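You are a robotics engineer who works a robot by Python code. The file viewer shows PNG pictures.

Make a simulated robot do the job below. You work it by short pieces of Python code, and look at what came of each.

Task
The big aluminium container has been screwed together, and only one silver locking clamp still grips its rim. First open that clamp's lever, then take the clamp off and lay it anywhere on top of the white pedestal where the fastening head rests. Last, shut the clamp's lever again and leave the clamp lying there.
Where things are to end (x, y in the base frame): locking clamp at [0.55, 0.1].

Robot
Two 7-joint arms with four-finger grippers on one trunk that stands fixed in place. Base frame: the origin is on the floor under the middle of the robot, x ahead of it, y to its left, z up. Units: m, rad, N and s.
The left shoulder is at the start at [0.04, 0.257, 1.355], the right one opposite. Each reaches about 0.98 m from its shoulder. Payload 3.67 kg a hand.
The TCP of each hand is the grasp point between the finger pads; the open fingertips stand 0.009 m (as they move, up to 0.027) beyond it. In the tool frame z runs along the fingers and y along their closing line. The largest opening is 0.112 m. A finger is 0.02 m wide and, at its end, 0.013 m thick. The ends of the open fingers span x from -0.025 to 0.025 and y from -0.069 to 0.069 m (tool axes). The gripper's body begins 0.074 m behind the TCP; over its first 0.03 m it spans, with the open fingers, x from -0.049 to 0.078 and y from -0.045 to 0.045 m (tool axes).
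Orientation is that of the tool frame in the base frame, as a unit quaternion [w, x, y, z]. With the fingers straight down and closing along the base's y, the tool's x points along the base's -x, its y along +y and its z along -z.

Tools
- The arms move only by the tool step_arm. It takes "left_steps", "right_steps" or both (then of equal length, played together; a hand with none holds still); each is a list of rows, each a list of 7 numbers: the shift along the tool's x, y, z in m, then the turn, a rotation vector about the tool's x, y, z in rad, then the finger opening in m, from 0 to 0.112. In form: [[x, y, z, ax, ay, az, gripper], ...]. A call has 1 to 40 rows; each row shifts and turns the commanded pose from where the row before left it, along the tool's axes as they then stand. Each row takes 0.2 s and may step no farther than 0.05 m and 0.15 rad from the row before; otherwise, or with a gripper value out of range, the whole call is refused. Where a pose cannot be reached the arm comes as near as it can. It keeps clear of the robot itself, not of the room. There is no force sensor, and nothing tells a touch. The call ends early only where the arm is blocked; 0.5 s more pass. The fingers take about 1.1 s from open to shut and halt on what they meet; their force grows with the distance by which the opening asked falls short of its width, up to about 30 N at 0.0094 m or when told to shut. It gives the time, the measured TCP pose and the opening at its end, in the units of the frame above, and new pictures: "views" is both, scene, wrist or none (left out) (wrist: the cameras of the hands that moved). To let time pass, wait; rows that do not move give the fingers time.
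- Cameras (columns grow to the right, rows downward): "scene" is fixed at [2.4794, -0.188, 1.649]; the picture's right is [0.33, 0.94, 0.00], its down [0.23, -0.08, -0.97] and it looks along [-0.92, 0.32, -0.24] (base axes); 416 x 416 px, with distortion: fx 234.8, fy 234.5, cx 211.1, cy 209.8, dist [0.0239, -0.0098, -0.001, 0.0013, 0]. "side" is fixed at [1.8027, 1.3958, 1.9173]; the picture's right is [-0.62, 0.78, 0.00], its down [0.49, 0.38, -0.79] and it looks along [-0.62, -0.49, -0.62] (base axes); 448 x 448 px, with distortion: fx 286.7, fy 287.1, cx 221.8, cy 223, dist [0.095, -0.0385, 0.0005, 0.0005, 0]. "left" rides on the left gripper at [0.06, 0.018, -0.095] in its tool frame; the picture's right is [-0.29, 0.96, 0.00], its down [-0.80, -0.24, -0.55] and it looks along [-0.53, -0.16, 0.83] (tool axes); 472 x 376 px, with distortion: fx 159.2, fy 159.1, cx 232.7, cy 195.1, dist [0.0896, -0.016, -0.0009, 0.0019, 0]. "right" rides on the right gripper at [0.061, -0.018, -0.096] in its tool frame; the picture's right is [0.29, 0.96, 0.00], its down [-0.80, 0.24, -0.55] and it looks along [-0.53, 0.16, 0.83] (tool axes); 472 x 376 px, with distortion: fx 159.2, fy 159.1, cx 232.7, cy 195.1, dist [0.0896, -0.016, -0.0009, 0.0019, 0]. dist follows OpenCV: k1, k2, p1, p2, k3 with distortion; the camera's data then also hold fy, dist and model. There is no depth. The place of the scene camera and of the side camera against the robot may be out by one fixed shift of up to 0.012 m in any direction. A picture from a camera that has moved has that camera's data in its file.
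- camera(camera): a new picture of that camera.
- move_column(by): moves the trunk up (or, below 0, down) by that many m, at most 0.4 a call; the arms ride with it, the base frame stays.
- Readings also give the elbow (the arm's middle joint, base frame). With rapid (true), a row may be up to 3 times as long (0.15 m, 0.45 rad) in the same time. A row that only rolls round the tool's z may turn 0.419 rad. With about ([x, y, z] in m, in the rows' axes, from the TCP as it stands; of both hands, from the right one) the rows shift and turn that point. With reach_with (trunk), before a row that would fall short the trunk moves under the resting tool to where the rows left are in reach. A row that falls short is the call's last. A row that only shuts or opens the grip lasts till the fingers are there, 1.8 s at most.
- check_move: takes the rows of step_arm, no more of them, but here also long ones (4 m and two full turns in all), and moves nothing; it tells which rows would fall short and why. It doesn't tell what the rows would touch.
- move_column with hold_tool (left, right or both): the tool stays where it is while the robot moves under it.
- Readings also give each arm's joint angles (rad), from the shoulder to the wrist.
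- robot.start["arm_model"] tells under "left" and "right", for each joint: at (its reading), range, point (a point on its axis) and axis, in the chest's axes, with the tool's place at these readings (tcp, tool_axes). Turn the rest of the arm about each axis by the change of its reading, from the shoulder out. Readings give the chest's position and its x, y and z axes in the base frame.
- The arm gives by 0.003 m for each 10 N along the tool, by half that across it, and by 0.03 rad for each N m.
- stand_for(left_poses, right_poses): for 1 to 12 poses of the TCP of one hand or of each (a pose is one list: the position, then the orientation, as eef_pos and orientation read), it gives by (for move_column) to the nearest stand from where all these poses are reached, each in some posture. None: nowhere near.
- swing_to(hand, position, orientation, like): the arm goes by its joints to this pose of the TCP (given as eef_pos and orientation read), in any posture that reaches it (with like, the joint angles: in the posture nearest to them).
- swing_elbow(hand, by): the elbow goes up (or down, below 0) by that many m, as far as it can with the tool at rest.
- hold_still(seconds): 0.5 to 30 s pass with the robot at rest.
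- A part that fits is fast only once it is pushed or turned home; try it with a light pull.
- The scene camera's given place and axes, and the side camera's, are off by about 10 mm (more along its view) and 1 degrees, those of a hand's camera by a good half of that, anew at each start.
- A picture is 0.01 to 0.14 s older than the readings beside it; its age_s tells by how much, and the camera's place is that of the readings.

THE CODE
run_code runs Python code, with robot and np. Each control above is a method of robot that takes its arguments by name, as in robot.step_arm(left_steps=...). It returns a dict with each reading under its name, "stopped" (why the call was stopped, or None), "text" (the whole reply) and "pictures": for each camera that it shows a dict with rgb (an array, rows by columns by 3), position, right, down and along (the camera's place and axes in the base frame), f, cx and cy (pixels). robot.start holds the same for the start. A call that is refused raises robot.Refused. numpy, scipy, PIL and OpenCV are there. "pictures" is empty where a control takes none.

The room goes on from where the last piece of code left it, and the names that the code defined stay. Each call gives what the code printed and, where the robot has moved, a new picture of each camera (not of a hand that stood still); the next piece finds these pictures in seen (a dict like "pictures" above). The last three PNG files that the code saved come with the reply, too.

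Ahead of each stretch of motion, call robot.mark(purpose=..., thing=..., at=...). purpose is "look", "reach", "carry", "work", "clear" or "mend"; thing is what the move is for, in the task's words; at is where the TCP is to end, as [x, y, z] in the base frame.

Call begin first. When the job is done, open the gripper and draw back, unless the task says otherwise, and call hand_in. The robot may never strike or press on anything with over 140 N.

Request:
begin()

```text
The code runs in /workdir/runs/start0.
time_s: 0.0
left_eef_pos: [0.3521, -0.0113, 1.5391]
left_orientation: [-0.002, -0.001, 1.0, 0.0]
left_opening: 0.1121
left_joint angles: [2.295, 0.349, -1.333, 1.583, -0.824, 1.97, -1.663]
left_elbow: [0.2895, 0.3437, 1.5869]
right_eef_pos: [0.3846, -0.4051, 1.5392]
right_orientation: [0.0, 0.001, 1.0, 0.001]
right_opening: 0.1121
right_joint angles: [0.15, 2.274, 0.415, 1.681, 2.396, -1.946, 0.377]
right_elbow: [0.0305, -0.5172, 1.5953]
trunk travel left (down, up): [-0.475, 0.039]
chest position: [0.0043, -0.0017, 1.3547]
chest axes: [[1.0, 0.0, -0.0032], [0.0, 1.0, 0.0015], [0.0032, -0.0015, 1.0]]
at 0 s; pictures: scene, right, left, side
```

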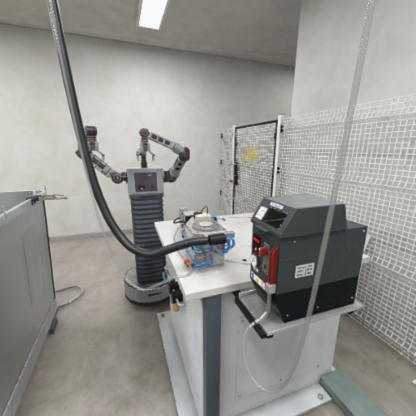

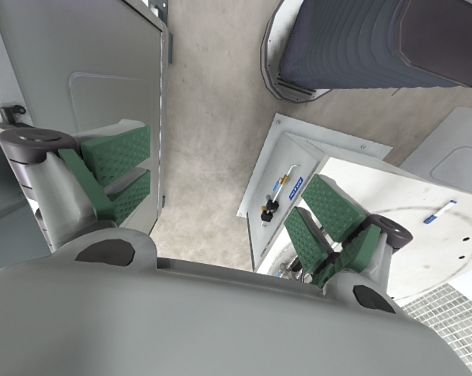

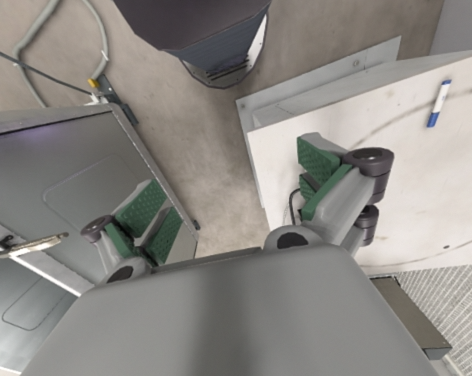

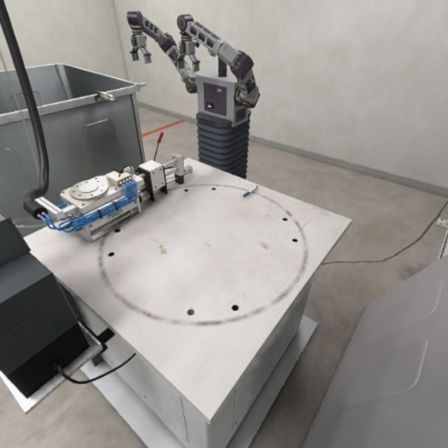

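```python
from PIL import Image
import cv2, json
print(robot.start.keys())
print(robot.start['text'])
print(robot.start['arm_model'])
P=robot.start['pictures']
for k,v in P.items():
    print(k,{a:(b if a!='rgb' else b.shape) for a,b in v.items()})
def crop(img,x0,y0,x1,y1,s,name):
    im=Image.fromarray(img[y0:y1,x0:x1]).resize(((x1-x0)*s,(y1-y0)*s),Image.BICUBIC); im.save(name)
crop(P['scene']['rgb'],0,160,100,240,10,'a.png')
crop(P['side']['rgb'],60,60,160,140,10,'b.png')
crop(P['left']['rgb'],0,190,120,290,8,'c.png')
```

```text
dict_keys(['stopped', 'text', 'time_s', 'left_eef_pos', 'left_orientation', 'left_opening', 'left_joint angles', 'left_elbow', 'right_eef_pos', 'right_orientation', 'right_opening', 'right_joint angles', 'right_elbow', 'trunk travel left (down, up)', 'chest position', 'chest axes', 'pictures', 'arm_model'])
time_s: 0.0
left_eef_pos: [0.3521, -0.0113, 1.5391]
left_orientation: [-0.002, -0.001, 1.0, 0.0]
left_opening: 0.1121
left_joint angles: [2.295, 0.349, -1.333, 1.583, -0.824, 1.97, -1.663]
left_elbow: [0.2895, 0.3437, 1.5869]
right_eef_pos: [0.3846, -0.4051, 1.5392]
right_orientation: [0.0, 0.001, 1.0, 0.001]
right_opening: 0.1121
right_joint angles: [0.15, 2.274, 0.415, 1.681, 2.396, -1.946, 0.377]
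right_elbow: [0.0305, -0.5172, 1.5953]
trunk travel left (down, up): [-0.475, 0.039]
chest position: [0.0043, -0.0017, 1.3547]
chest axes: [[1.0, 0.0, -0.0032], [0.0, 1.0, 0.0015], [0.0032, -0.0015, 1.0]]
{'left': {'at': [2.29563, 0.34959, -1.33291, 1.58319, -0.82345, 1.96978, -1.6633], 'range': [[-1.15192, 2.96706], [-0.40143, 2.56563], [-2.56563, 2.56563], [0.03491, 2.51327], [-2.86234, 2.86234], [-2.00713, 2.00713], [-3.00197, 3.00197]], 'point': [[0.0356, 0.1832, 0.0008], [0.0356, 0.2586, 0.0006], [0.1096, 0.2948, 0.0665], [0.2851, 0.3498, 0.2331], [0.3185, 0.2434, 0.3034], [0.341, -0.0057, 0.4096], [0.3413, -0.0058, 0.3546]], 'axis': [[0.0, -1.0, 0.0015], [-0.6654, 0.0011, 0.7465], [-0.7014, -0.3435, -0.6246], [0.7069, -0.2224, -0.6715], [-0.0831, 0.9166, -0.391], [0.9957, 0.0925, 0.0053], [-0.0055, 0.0022, 1.0]], 'slides': [False, False, False, False, False, False, False], 'tcp': [0.3422, -0.0061, 0.1881], 'tool_axes': [[-1.0, -0.0002, -0.0055], [-0.0001, 1.0, -0.0022], [0.0055, -0.0022, -1.0]]}, 'right': {'at': [0.15062, 2.27399, 0.41452, 1.68023, 2.39564, -1.94569, 0.37734], 'range': [[-1.15192, 2.96706], [-0.40143, 2.56563], [-2.56563, 2.56563], [0.03491, 2.51327], [-2.86234, 2.86234], [-2.00713, 2.00713], [-3.00197, 3.00197]], 'point': [[0.0356, -0.179, 0.0013], [0.0356, -0.2545, 0.0014], [0.0252, -0.3348, 0.0689], [0.0285, -0.5138, 0.2408], [0.1387, -0.4935, 0.3103], [0.3732, -0.4004, 0.4111], [0.3736, -0.4005, 0.3561]], 'axis': [[0.0, -1.0, 0.0015], [-0.9882, -0.0002, -0.1532], [-0.0991, -0.7618, 0.6402], [-0.505, 0.5929, 0.6273], [0.8631, 0.3428, 0.3708], [0.3676, -0.93, 0.004], [0.0061, -0.0019, -1.0]], 'slides': [False, False, False, False, False, False, False], 'tcp': [0.3746, -0.4008, 0.1896], 'tool_axes': [[-1.0, 0.0009, -0.0061], [0.0009, 1.0, -0.0019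], [0.0061, -0.0019, -1.0]]}}
scene {'position': array([ 2.4794, -0.188 ,  1.649 ]), 'right': array([0.3273, 0.9449, 0.    ]), 'down': array([ 0.2293, -0.0794, -0.9701]), 'along': array([-0.9167,  0.3175, -0.2426]), 'f': 234.8, 'cx': 211.1, 'cy': 209.8, 'fy': 234.5, 'dist': array([ 0.0239, -0.0098, -0.001 ,  0.0013,  0.    ]), 'model': 'radial', 'age_s': 0.097, 'rgb': (416, 416, 3)}
right {'position': array([ 0.3236, -0.4238,  1.6359]), 'right': array([-2.888e-01,  9.574e-01, -2.000e-04]), 'down': array([0.7962, 0.2403, 0.5552]), 'along': array([ 0.5316,  0.1603, -0.8317]), 'f': 159.2, 'cx': 232.7, 'cy': 195.1, 'fy': 159.1, 'dist': array([ 0.0896, -0.016 , -0.0009,  0.0019,  0.    ]), 'model': 'radial', 'age_s': 0.039, 'rgb': (376, 472, 3)}
left {'position': array([0.2931, 0.0078, 1.6338]), 'right': array([0.2885, 0.9574, 0.0014]), 'down': array([ 0.7974, -0.2411,  0.5531]), 'along': array([ 0.53  , -0.1585, -0.8331]), 'f': 159.2, 'cx': 232.7, 'cy': 195.1, 'fy': 159.1, 'dist': array([ 0.0896, -0.016 , -0.0009,  0.0019,  0.    ]), 'model': 'radial', 'age_s': 0.033, 'rgb': (376, 472, 3)}
side {'position': array([1.8027, 1.3958, 1.9173]), 'right': array([-0.6201,  0.7845,  0.    ]), 'down': array([ 0.486 ,  0.3842, -0.785 ]), 'along': array([-0.6158, -0.4868, -0.6195]), 'f': 286.7, 'cx': 221.8, 'cy': 223.0, 'fy': 287.1, 'dist': array([ 0.095 , -0.0385,  0.0005,  0.0005,  0.    ]), 'model': 'radial', 'age_s': 0.074, 'rgb': (448, 448, 3)}
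at 0 s; pictures: a.png, b.png, c.png
```

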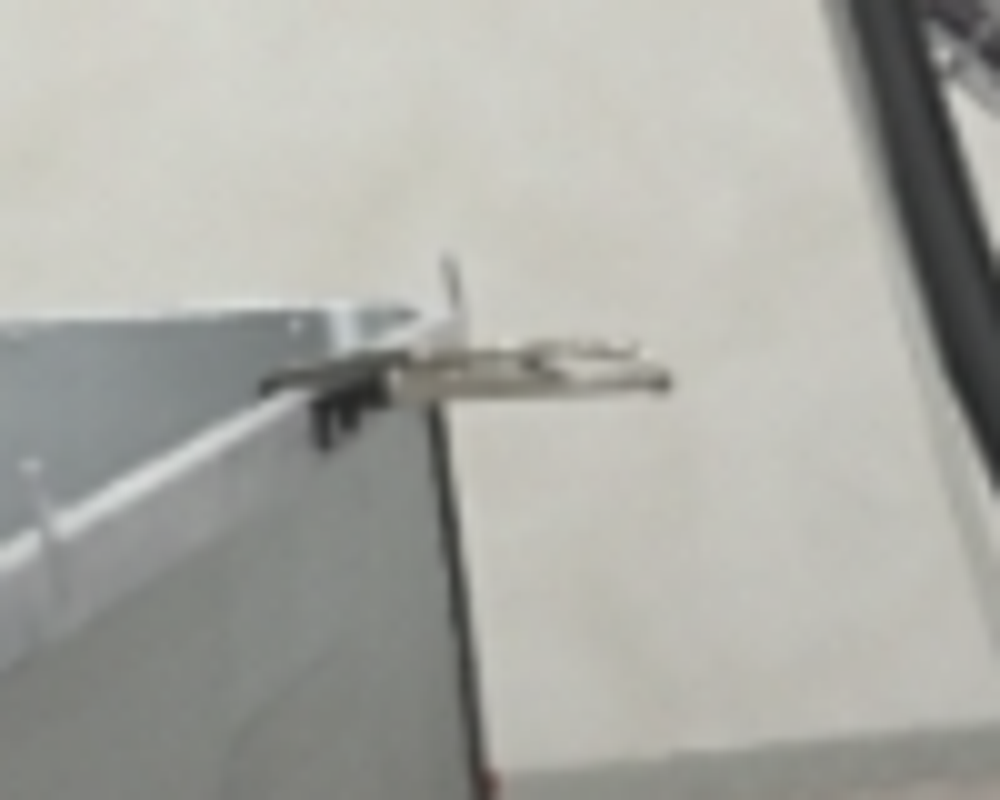

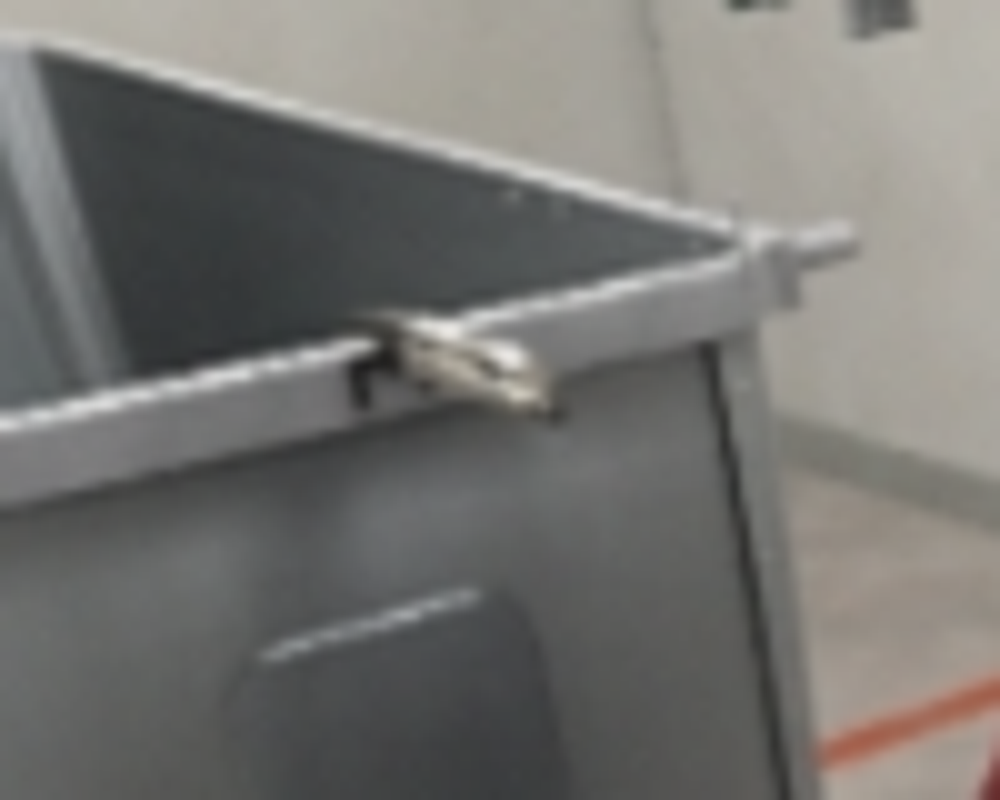

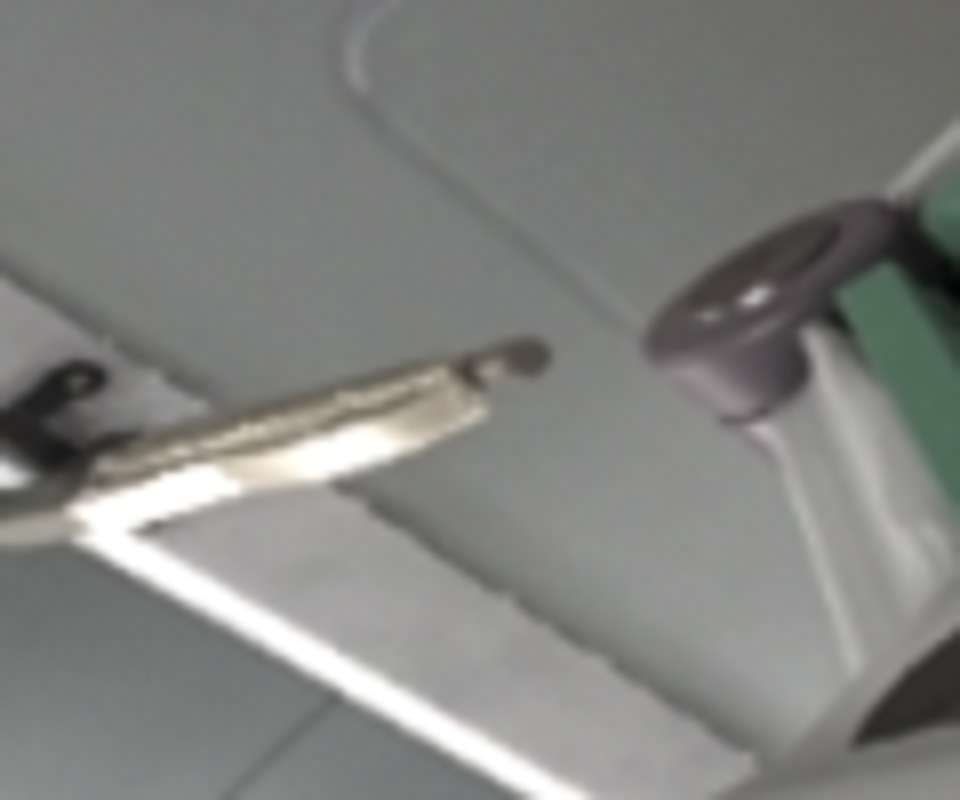

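```python
from scipy.spatial.transform import Rotation as R
def Kof(c): return np.array([[c['f'],0,c['cx']],[0,c.get('fy',c['f']),c['cy']],[0,0,1.]])
def Rof(c): return np.stack([c['right'],c['down'],c['along']],1)
def ray(c,u,v):
    p=cv2.undistortPointsIter(np.array([[[u,v]]],float),Kof(c),np.array(c['dist'],float),None,None,(3,100,1e-9))[0,0]
    d=Rof(c)@np.array([p[0],p[1],1]); return np.array(c['position']),d/np.linalg.norm(d)
def proj(c,X):
    X=np.atleast_2d(np.array(X,float)); Y=(X-c['position'])@Rof(c)
    return cv2.projectPoints(Y,np.zeros(3),np.zeros(3),Kof(c),np.array(c['dist'],float))[0][:,0]
def tri(obs):
    A=np.zeros((3,3));b=np.zeros(3);rs=[]
    for c,u,v in obs:
        o,d=ray(c,u,v);M=np.eye(3)-np.outer(d,d);A+=M;b+=M@o;rs.append((o,M))
    X=np.linalg.solve(A,b)
    return X.round(4),[round(float(np.linalg.norm(M@(X-o))),4) for o,M in rs]
def onz(c,u,v,z):
    o,d=ray(c,u,v);return (o+d*(z-o[2])/d[2]).round(4)
def cp(x0,y0,s,x,y): return (x0+x/s-0.5,y0+y/s-0.5)
sc,sd,lc,rc=P['scene'],P['side'],P['left'],P['right']
print('screw end',tri([(sc,*cp(0,160,10,662,381)),(sd,*cp(60,60,10,553,413)),(lc,*cp(0,190,8,527,356))]))
print('lever end',tri([(sc,*cp(0,160,10,635,348)),(sd,*cp(60,60,10,540,368)),(lc,*cp(0,190,8,478,408))]))
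print('jaw tip',tri([(sc,*cp(0,160,10,263,385)),(sd,*cp(60,60,10,350,322))]))
print('pad',tri([(sc,*cp(0,160,10,322,445)),(sd,*cp(60,60,10,362,402))]))
print('corner',tri([(sc,*cp(0,160,10,440,320)),(sd,*cp(60,60,10,760,238))]))
for k in P: Image.fromarray(P[k]['rgb']).resize((P[k]['rgb'].shape[1]*3,P[k]['rgb'].shape[0]*3),Image.BICUBIC).save(k+'0.png')
crop(P['right']['rgb'],0,70,90,160,10,'c.png')
```

```text
screw end (array([ 0.5207, -0.6227,  1.285 ]), [0.0342, 0.0027, 0.0318])
lever end (array([ 0.5227, -0.6311,  1.3099]), [0.0374, 0.0042, 0.0378])
jaw tip (array([ 0.5139, -0.8798,  1.3124]), [0.0134, 0.0134])
pad (array([ 0.5432, -0.8419,  1.2703]), [0.016, 0.016])
corner (array([ 0.1173, -0.8874,  1.3001]), [0.0088, 0.0088])
at 0 s; pictures: left0.png, side0.png, c.png
```

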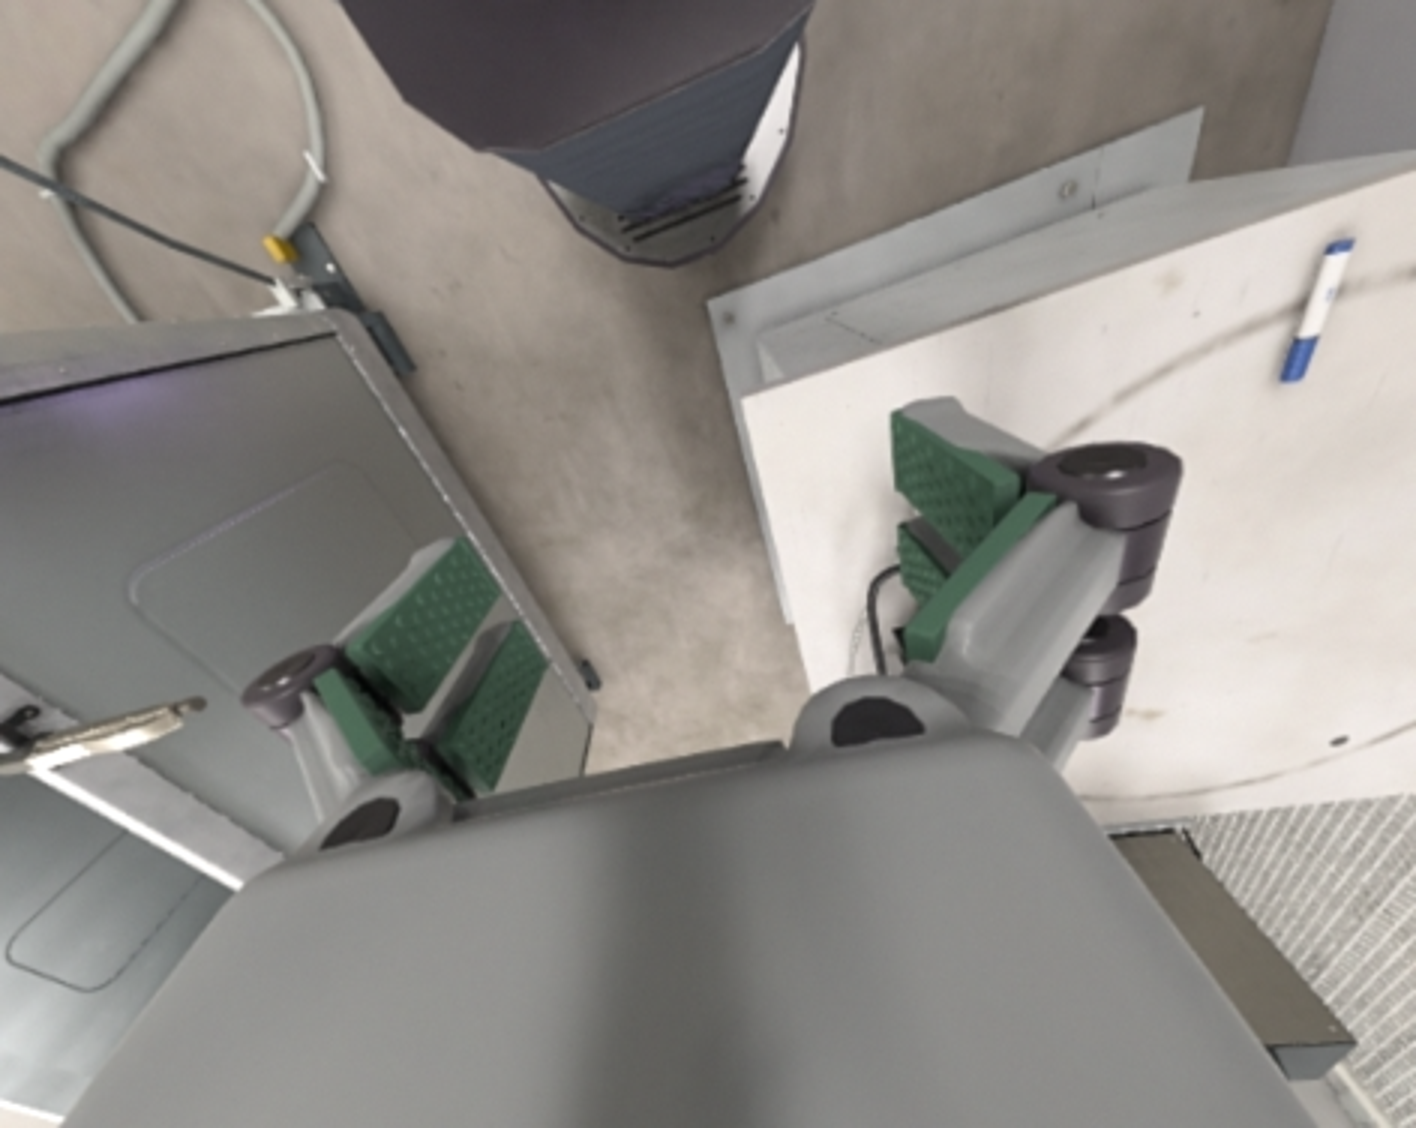

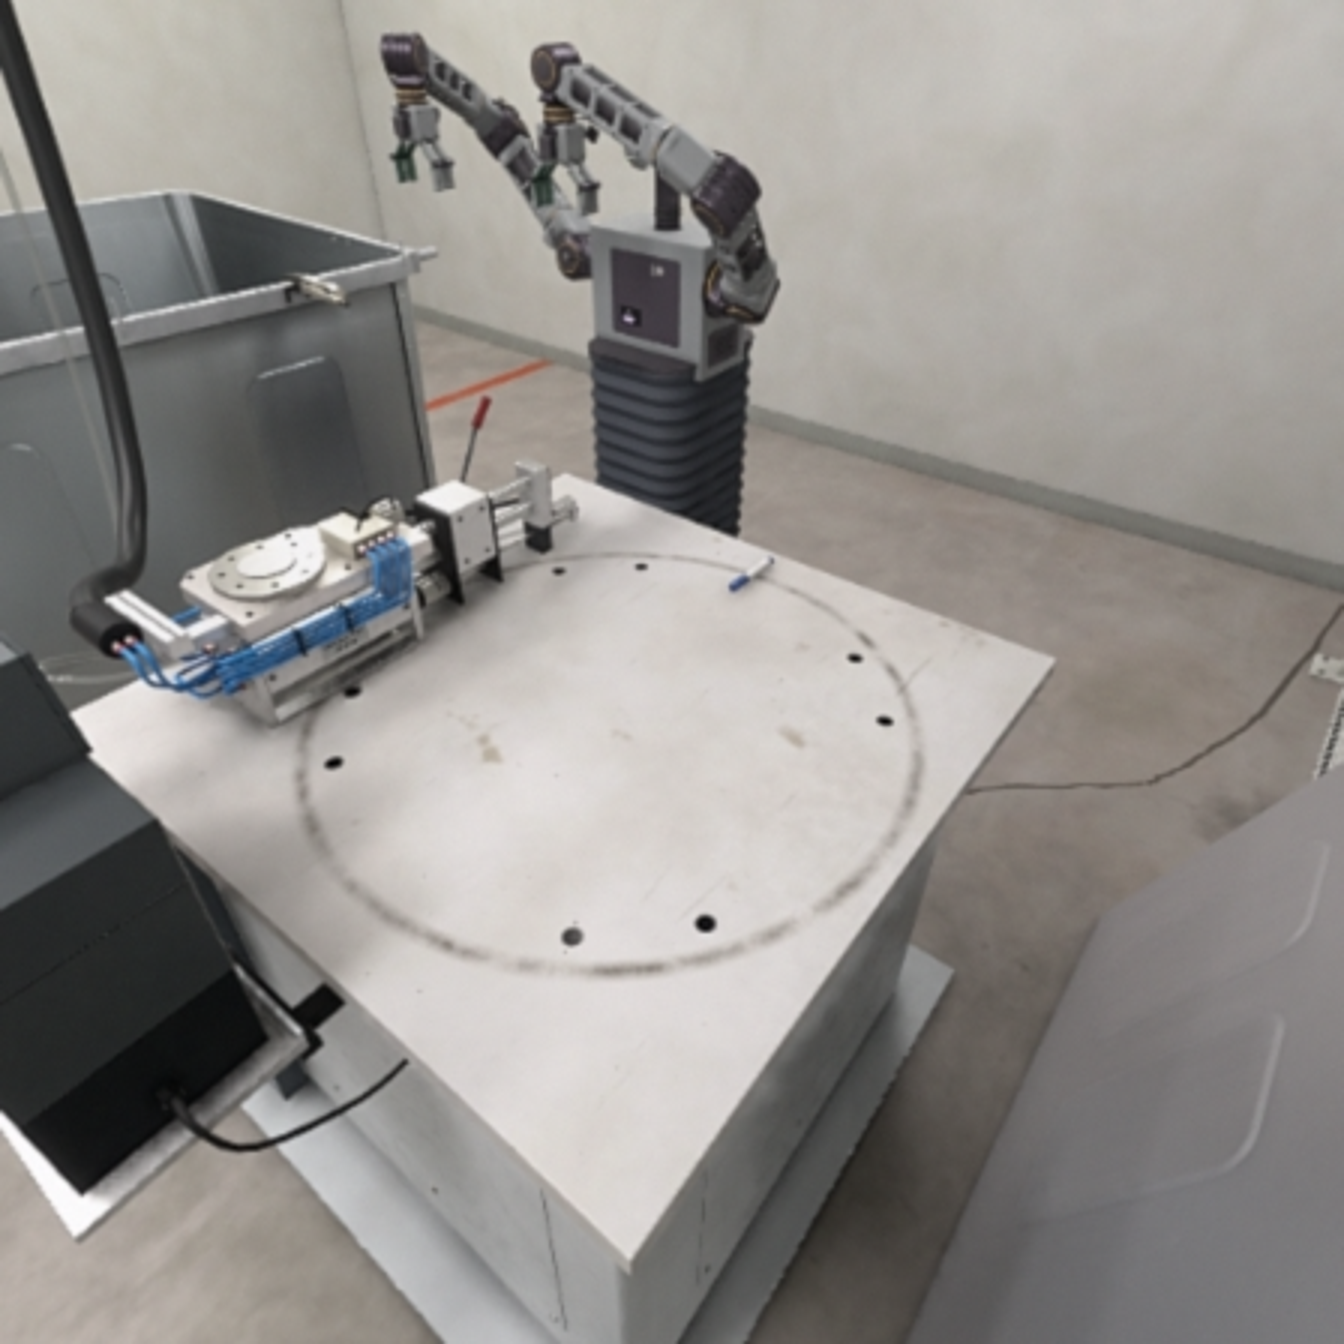

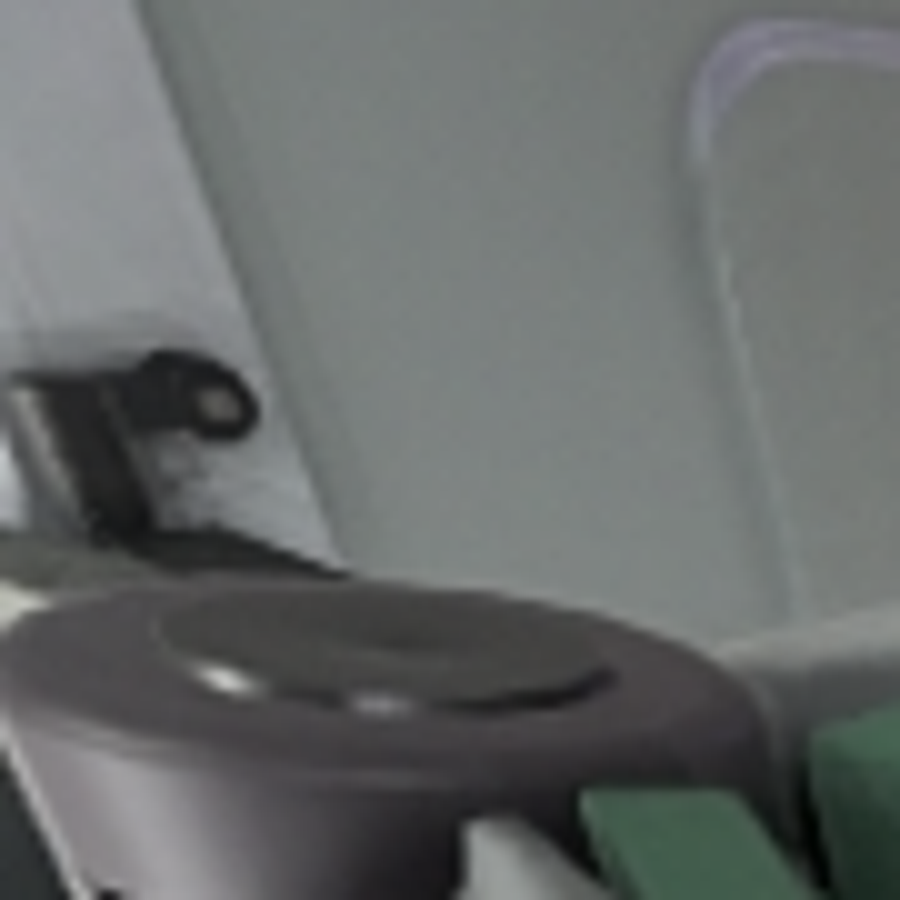

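```python
for k in ['scene','right']: Image.fromarray(P[k]['rgb']).resize((P[k]['rgb'].shape[1]*3,P[k]['rgb'].shape[0]*3),Image.BICUBIC).save(k+'0.png')
for k in ['scene','side']:
    print(k,proj(P[k],[robot.start['left_eef_pos'],robot.start['right_eef_pos']])*3+1)
crop(P['scene']['rgb'],60,110,200,220,8,'a.png')
```

```text
scene [[450.60012518 493.26833068]
 [298.85663539 496.01087314]]
side [[567.28041581 208.74362389]
 [428.58862199 185.77668534]]
at 0 s; pictures: scene0.png, right0.png, a.png
```

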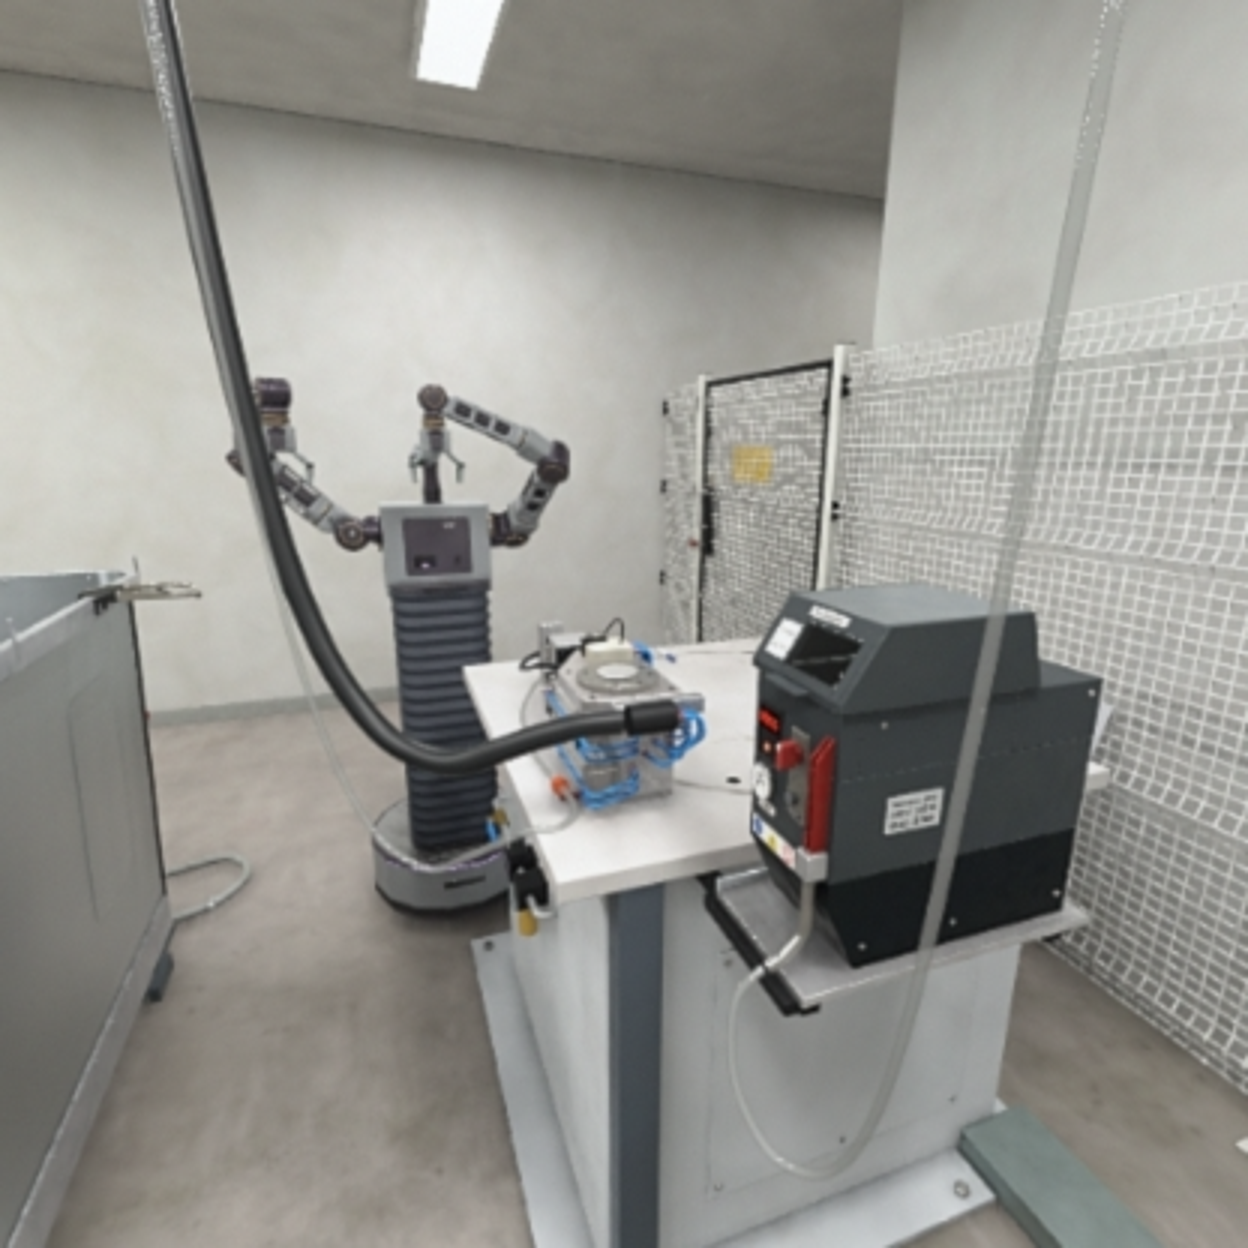

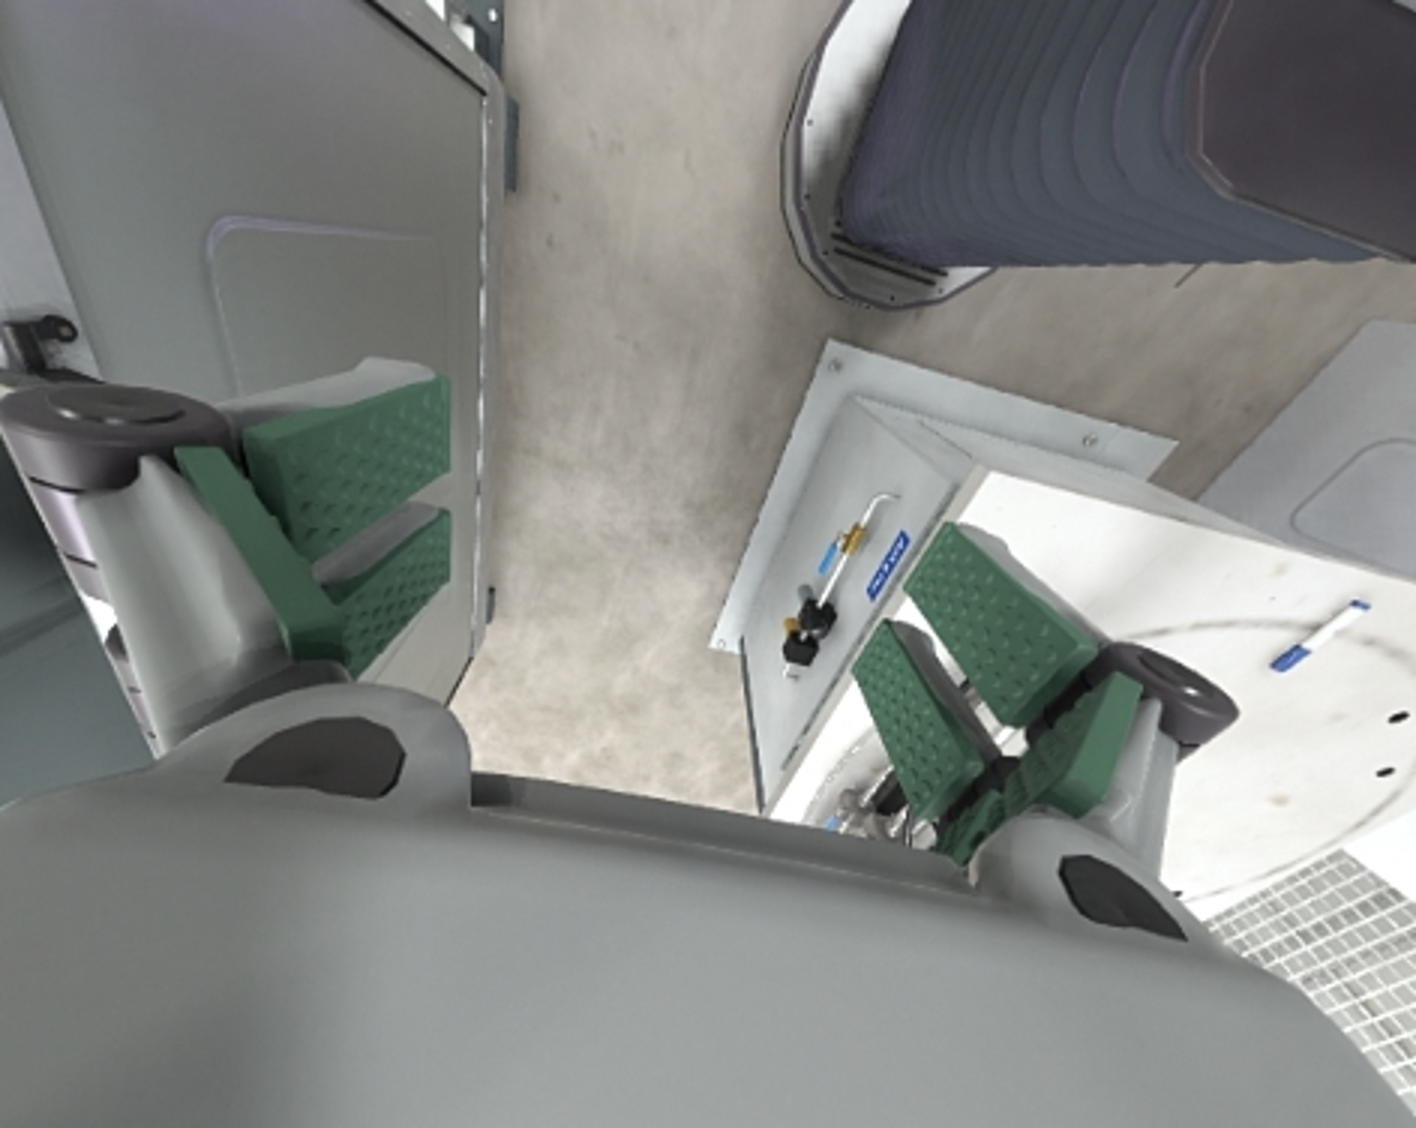

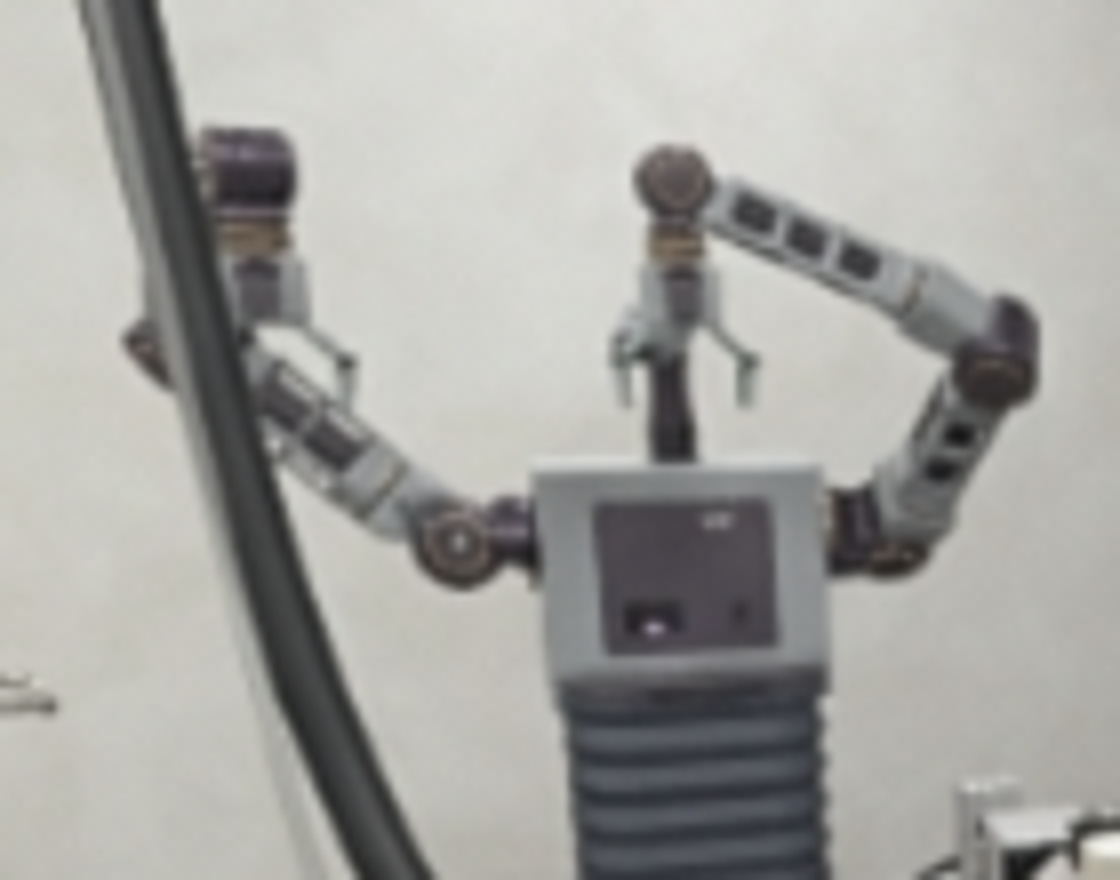

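```python
def T_of(r,h):
    q=r[h+'_orientation']; return np.array(r[h+'_eef_pos']),R.from_quat([q[1],q[2],q[3],q[0]]).as_matrix()
from PIL import ImageDraw
def show(c,box,s,name,pts=None,lines=None,grid=False,img=None):
    x0,y0,x1,y1=box
    im=Image.fromarray((c['rgb'] if img is None else img)[y0:y1,x0:x1]).resize(((x1-x0)*s,(y1-y0)*s),Image.BICUBIC)
    d=ImageDraw.Draw(im)
    f=lambda u:((u[0]+.5-x0)*s,(u[1]+.5-y0)*s)
    if pts is not None:
        for i,u in enumerate(proj(c,pts)):
            x,y=f(u); d.ellipse([x-3,y-3,x+3,y+3],outline=(255,0,0)); d.text((x+5,y-5),str(i),fill=(255,0,0))
    if lines is not None:
        for L in lines:
            L=np.array(L,float)
            Q=np.concatenate([np.linspace(a,b,8) for a,b in zip(L[:-1],L[1:])])
            d.line([f(u) for u in proj(c,Q)],fill=(255,0,0),width=1)
    im.save(name)
for h in ['left','right']:
    p,M=T_of(robot.start,h)
    pts=[p+M@np.array([x,y,0.009]) for y in(-0.056,0.056) for x in (0.025,0.005,-0.005,-0.025)]
    show(P[h],(100,100,400,280),5,h+'1.png',pts)
ch=np.array(robot.start['chest position']);CA=np.array(robot.start['chest axes']).T
am=robot.start['arm_model']
pts=[ch+CA@np.array(am[h]['point'][i]) for h in['left','right'] for i in (1,3,5)]+[robot.start['left_eef_pos'],robot.start['right_eef_pos']]
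show(P['side'],(115,0,275,130),8,'b.png',pts)
print(np.round(pts,4))
```

```text
[[ 0.0399  0.2569  1.3556]
 [ 0.2901  0.3478  1.5874]
 [ 0.3466 -0.008   1.7632]
 [ 0.0399 -0.2562  1.3556]
 [ 0.0336 -0.5159  1.5946]
 [ 0.3788 -0.4027  1.764 ]
 [ 0.3521 -0.0113  1.5391]
 [ 0.3846 -0.4051  1.5392]]
at 0 s; pictures: left1.png, right1.png, b.png
```

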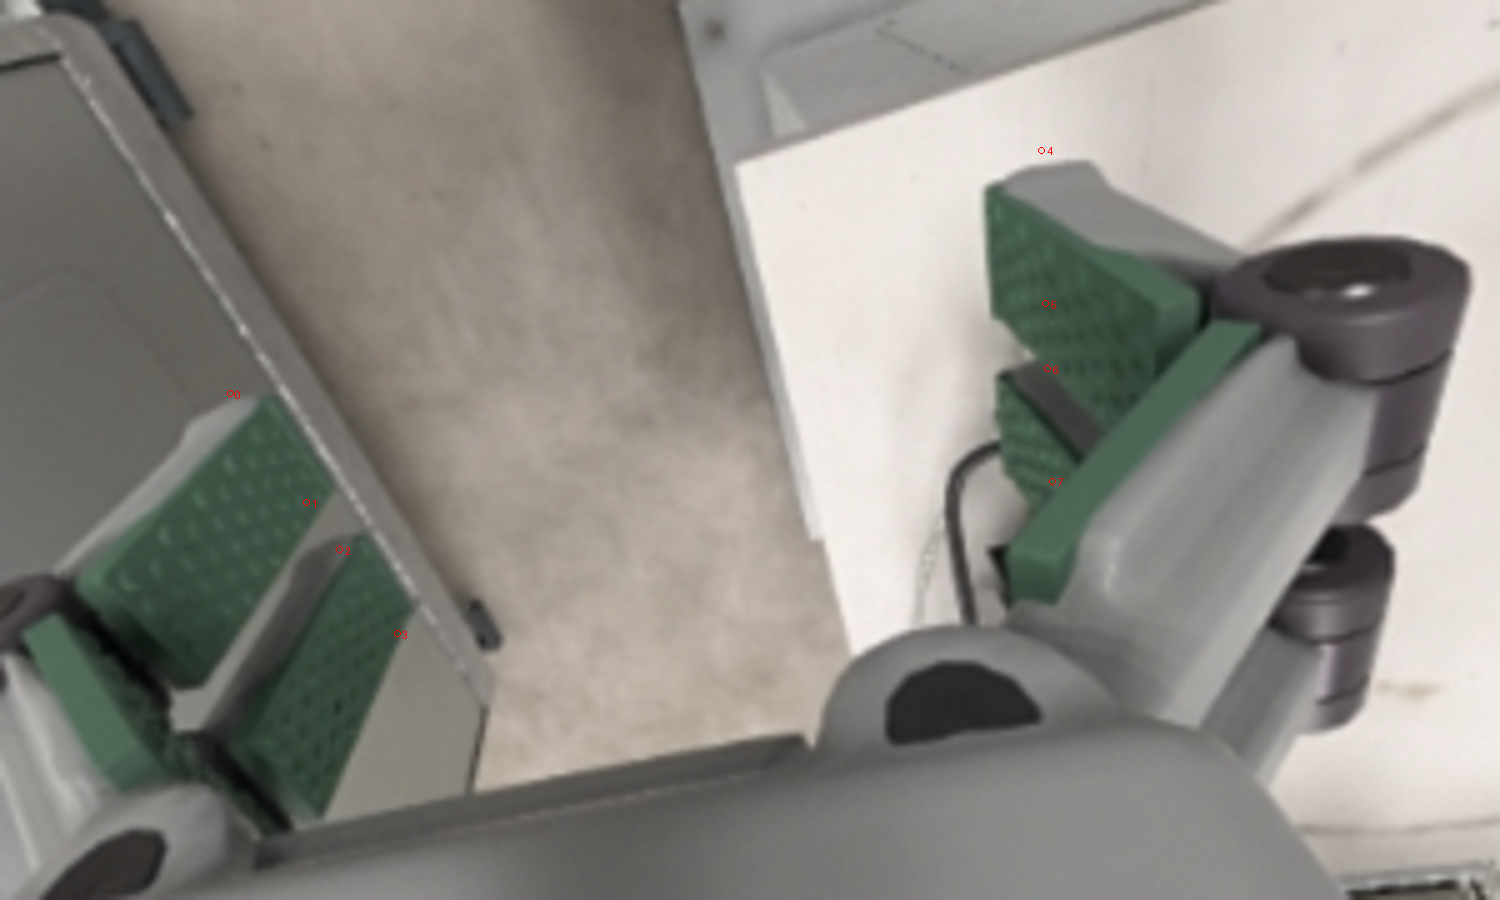

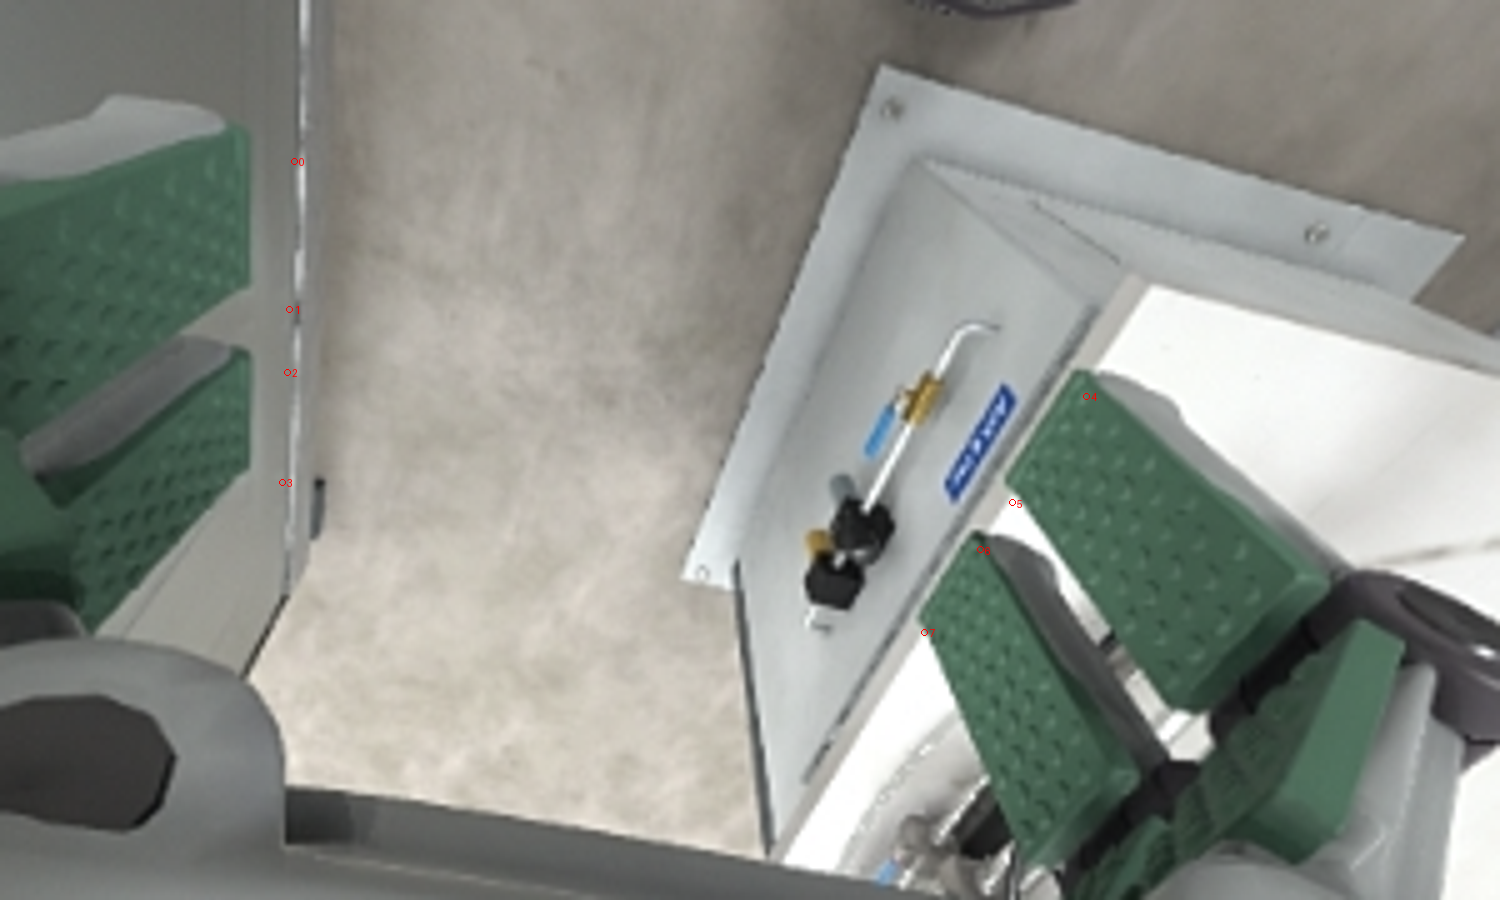

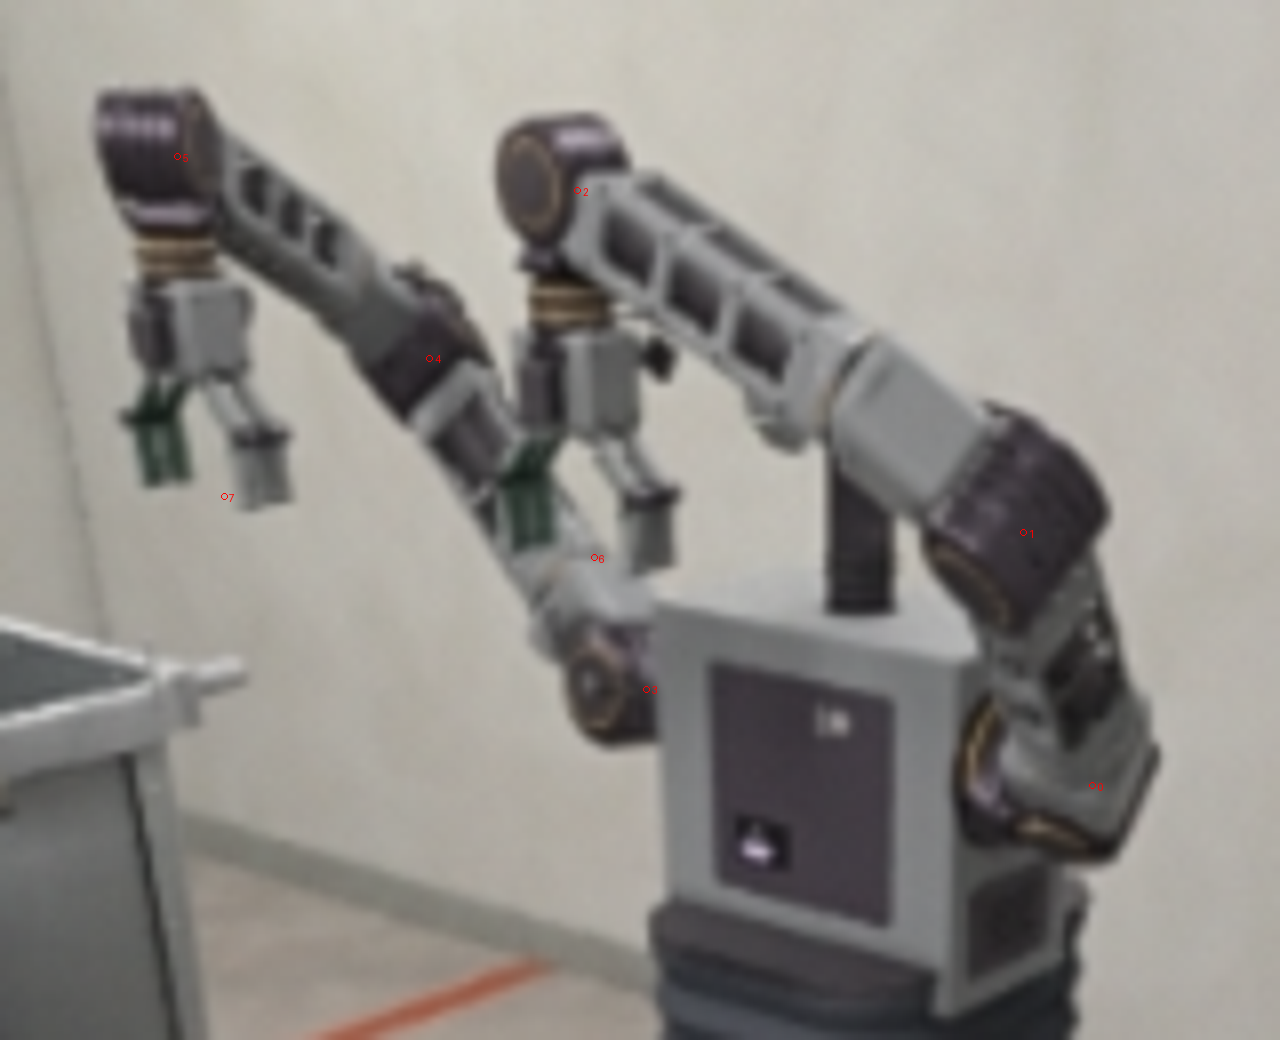

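```python
from scipy.optimize import least_squares
def adj(c,dx):
    # dx: 3 pos (camera axes), 3 rot (camera axes)
    c2=dict(c);M=Rof(c);U,_,Vt=np.linalg.svd(M);M=U@Vt
    c2['position']=np.array(c['position'])+M@dx[:3]
    M=M@R.from_rotvec(dx[3:]).as_matrix()
    c2['right'],c2['down'],c2['along']=M.T
    return c2
t3=lambda x,y:cp(0,0,3,x,y)
LM={
'pc1':{'left':t3(743,398),'right':cp(100,100,5,1152,285),'scene':t3(462,667),'side':t3(566,474)},
'cap':{'left':t3(1293,378),'right':t3(1274,667),'side':t3(733,587)},
'pen':{'left':t3(1342,241),'right':t3(1366,603),'side':t3(772,560)},
'bp1':{'left':t3(707,302),'right':cp(100,100,5,880,63),'scene':t3(472,940)},
'bolt':{'left':t3(729,318),'right':cp(100,100,5,892,108),'scene':t3(488,945)},
'bolt2':{'left':t3(1068,188),'right':cp(100,100,5,1316,233)},
'bp2':{'left':t3(1203,106),'right':cp(100,100,5,1466,237),'side':t3(955,968)},
'pc2':{'scene':t3(556,884),'side':t3(70,715)},
'screw':{'scene':cp(0,160,10,662,381),'side':cp(60,60,10,553,413),'left':cp(0,190,8,527,356)},
'lever':{'scene':cp(0,160,10,635,348),'side':cp(60,60,10,540,368),'left':cp(0,190,8,478,408)},
'pad':{'left':cp(0,190,8,82,378),'right':cp(0,70,10,215,402)},
'corner':{'scene':cp(0,160,10,440,320),'side':cp(60,60,10,760,238)},
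}
KN=[('scene',pts[2],cp(60,110,8,672,181)),('scene',pts[5],cp(60,110,8,250,170)),('scene',pts[3],cp(60,110,8,463,542)),('scene',pts[6],cp(60,110,8,686,397)),
('side',pts[2],cp(115,0,8,562,175)),('side',pts[5],cp(115,0,8,160,145)),('side',pts[6],cp(115,0,8,588,548)),('side',pts[7],cp(115,0,8,214,486))]
FP={'right':[(247,128),(249,288),(249,351),(249,469),(1078,371),(1006,478),(972,533),(920,615)],
'left':[(272,395),(338,492),(365,535),(418,608),(987,187),(993,316),(997,377),(1002,475)]}
names=['scene','side','left','right'];keys=list(LM)
X0=np.array([tri([(P[k],*u) for k,u in LM[n].items()])[0] for n in keys])
def res(x):
    C={n:adj(P[n],x[6*i:6*i+6]) for i,n in enumerate(names)};g=x[24:28];X=x[28:].reshape(-1,3);r=[]
    for n,Xi in zip(keys,X):
        for k,u in LM[n].items(): r+=list((proj(C[k],Xi)[0]-u)/0.6)
    for k,Xi,u in KN: r+=list((proj(C[k],Xi)[0]-u)/0.8)
    for h in FP:
        p,M=T_of(robot.start,h)
        Q=[p+M@np.array([xx,y,0.009+g[0]]) for y in(-0.056-g[1],0.056+g[1]) for xx in (0.025+g[2],0.005+g[3],-0.005-g[3],-0.025-g[2])]
        r+=list(((proj(C[h],Q)-np.array([cp(100,100,5,*u) for u in FP[h]]))/0.5).ravel())
    for i,n in enumerate(names):
        s=(0.01,0.012) if i<2 else (0.004,0.007)
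        r+=list(x[6*i:6*i+3]/s[0])+list(x[6*i+3:6*i+6]/s[1])
    r+=list(g/0.001)
    return np.array(r)
S=least_squares(res,np.r_[np.zeros(28),X0.ravel()],x_scale=0.01)
print(S.cost,len(S.fun));CAL={n:S.x[6*i:6*i+6] for i,n in enumerate(names)}
for n in names:print(n,CAL[n].round(4))
print(S.x[24:28].round(4))
for n,X in zip(keys,S.x[28:].reshape(-1,3)):print(n,X.round(4))
print(S.fun.round(1))
```

```text
42.41182214973079 142
scene [ 0.0041  0.0028  0.0018 -0.0177  0.0159  0.0006]
side [-0.0019 -0.0003 -0.0047 -0.0061  0.004   0.0019]
left [ 0.0012  0.0001 -0.0155 -0.0105 -0.0004 -0.0031]
right [ 0.0042  0.0039  0.0032  0.0073 -0.0087  0.0099]
[-0.0002  0.0004 -0.      0.0001]
pc1 [0.4447 0.0211 0.9941]
cap [0.6205 0.6314 1.0022]
pen [0.4852 0.6306 1.0026]
bp1 [ 0.4002 -0.005   0.027 ]
bolt [0.4563 0.0434 0.0372]
bolt2 [0.4571 0.9234 0.0097]
bp2 [ 3.9920e-01  1.1956e+00 -5.0000e-04]
pc2 [1.5622 0.024  0.9984]
screw [ 0.5197 -0.607   1.2744]
lever [ 0.5245 -0.6124  1.296 ]
pad [ 0.4921 -0.8107  1.2517]
corner [ 0.1399 -0.8419  1.279 ]
[-0.1  0.2  0.1 -0.3  1.   1.1 -0.3 -0.9 -0.5  0.1  0.9  0.2  0.   0.5
  1.  -0.1 -1.3 -0.8 -0.7 -0.7 -0.4 -0.3  0.7  0.6 -0.5  0.3 -0.7  0.2
  0.8  0.1  0.1  0.2  0.2  0.5  0.1 -0.6  0.7  0.  -0.6 -0.5 -0.4  0.1
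 -0.4 -0.6 -0.   0.7 -0.2  0.8  0.6 -0.5  0.1  0.2  1.8  1.7 -0.1  1.7
 -0.8  0.9 -0.  -0.1 -0.   0.1 -0.4 -1.8  0.2  1.7 -0.1 -0.7 -0.9 -1.3
 -0.2  0.2 -0.3  0.1  0.8 -0.2  0.8 -1.1 -0.6 -0.9 -0.2 -0.9 -0.   0.1
  0.1 -1.5  0.3  0.6  0.2 -0.9  0.1 -0.6 -0.3  1.6  0.3 -0.2 -0.8  1.5
  0.4  0.1 -0.3 -0.5  0.5 -0.2 -0.8  0.8 -0.7  0.3  0.   0.5  0.  -0.8
  1.  -0.7  0.4  0.3  0.2 -1.5  1.3  0.1 -0.2 -0.  -0.5 -0.5  0.3  0.2
  0.3  0.  -3.9 -1.5 -0.1 -0.4  1.1  1.   0.8  1.  -1.2  1.4 -0.2  0.4
 -0.   0.1]
at 0 s; pictures: none, as the robot has not moved
```

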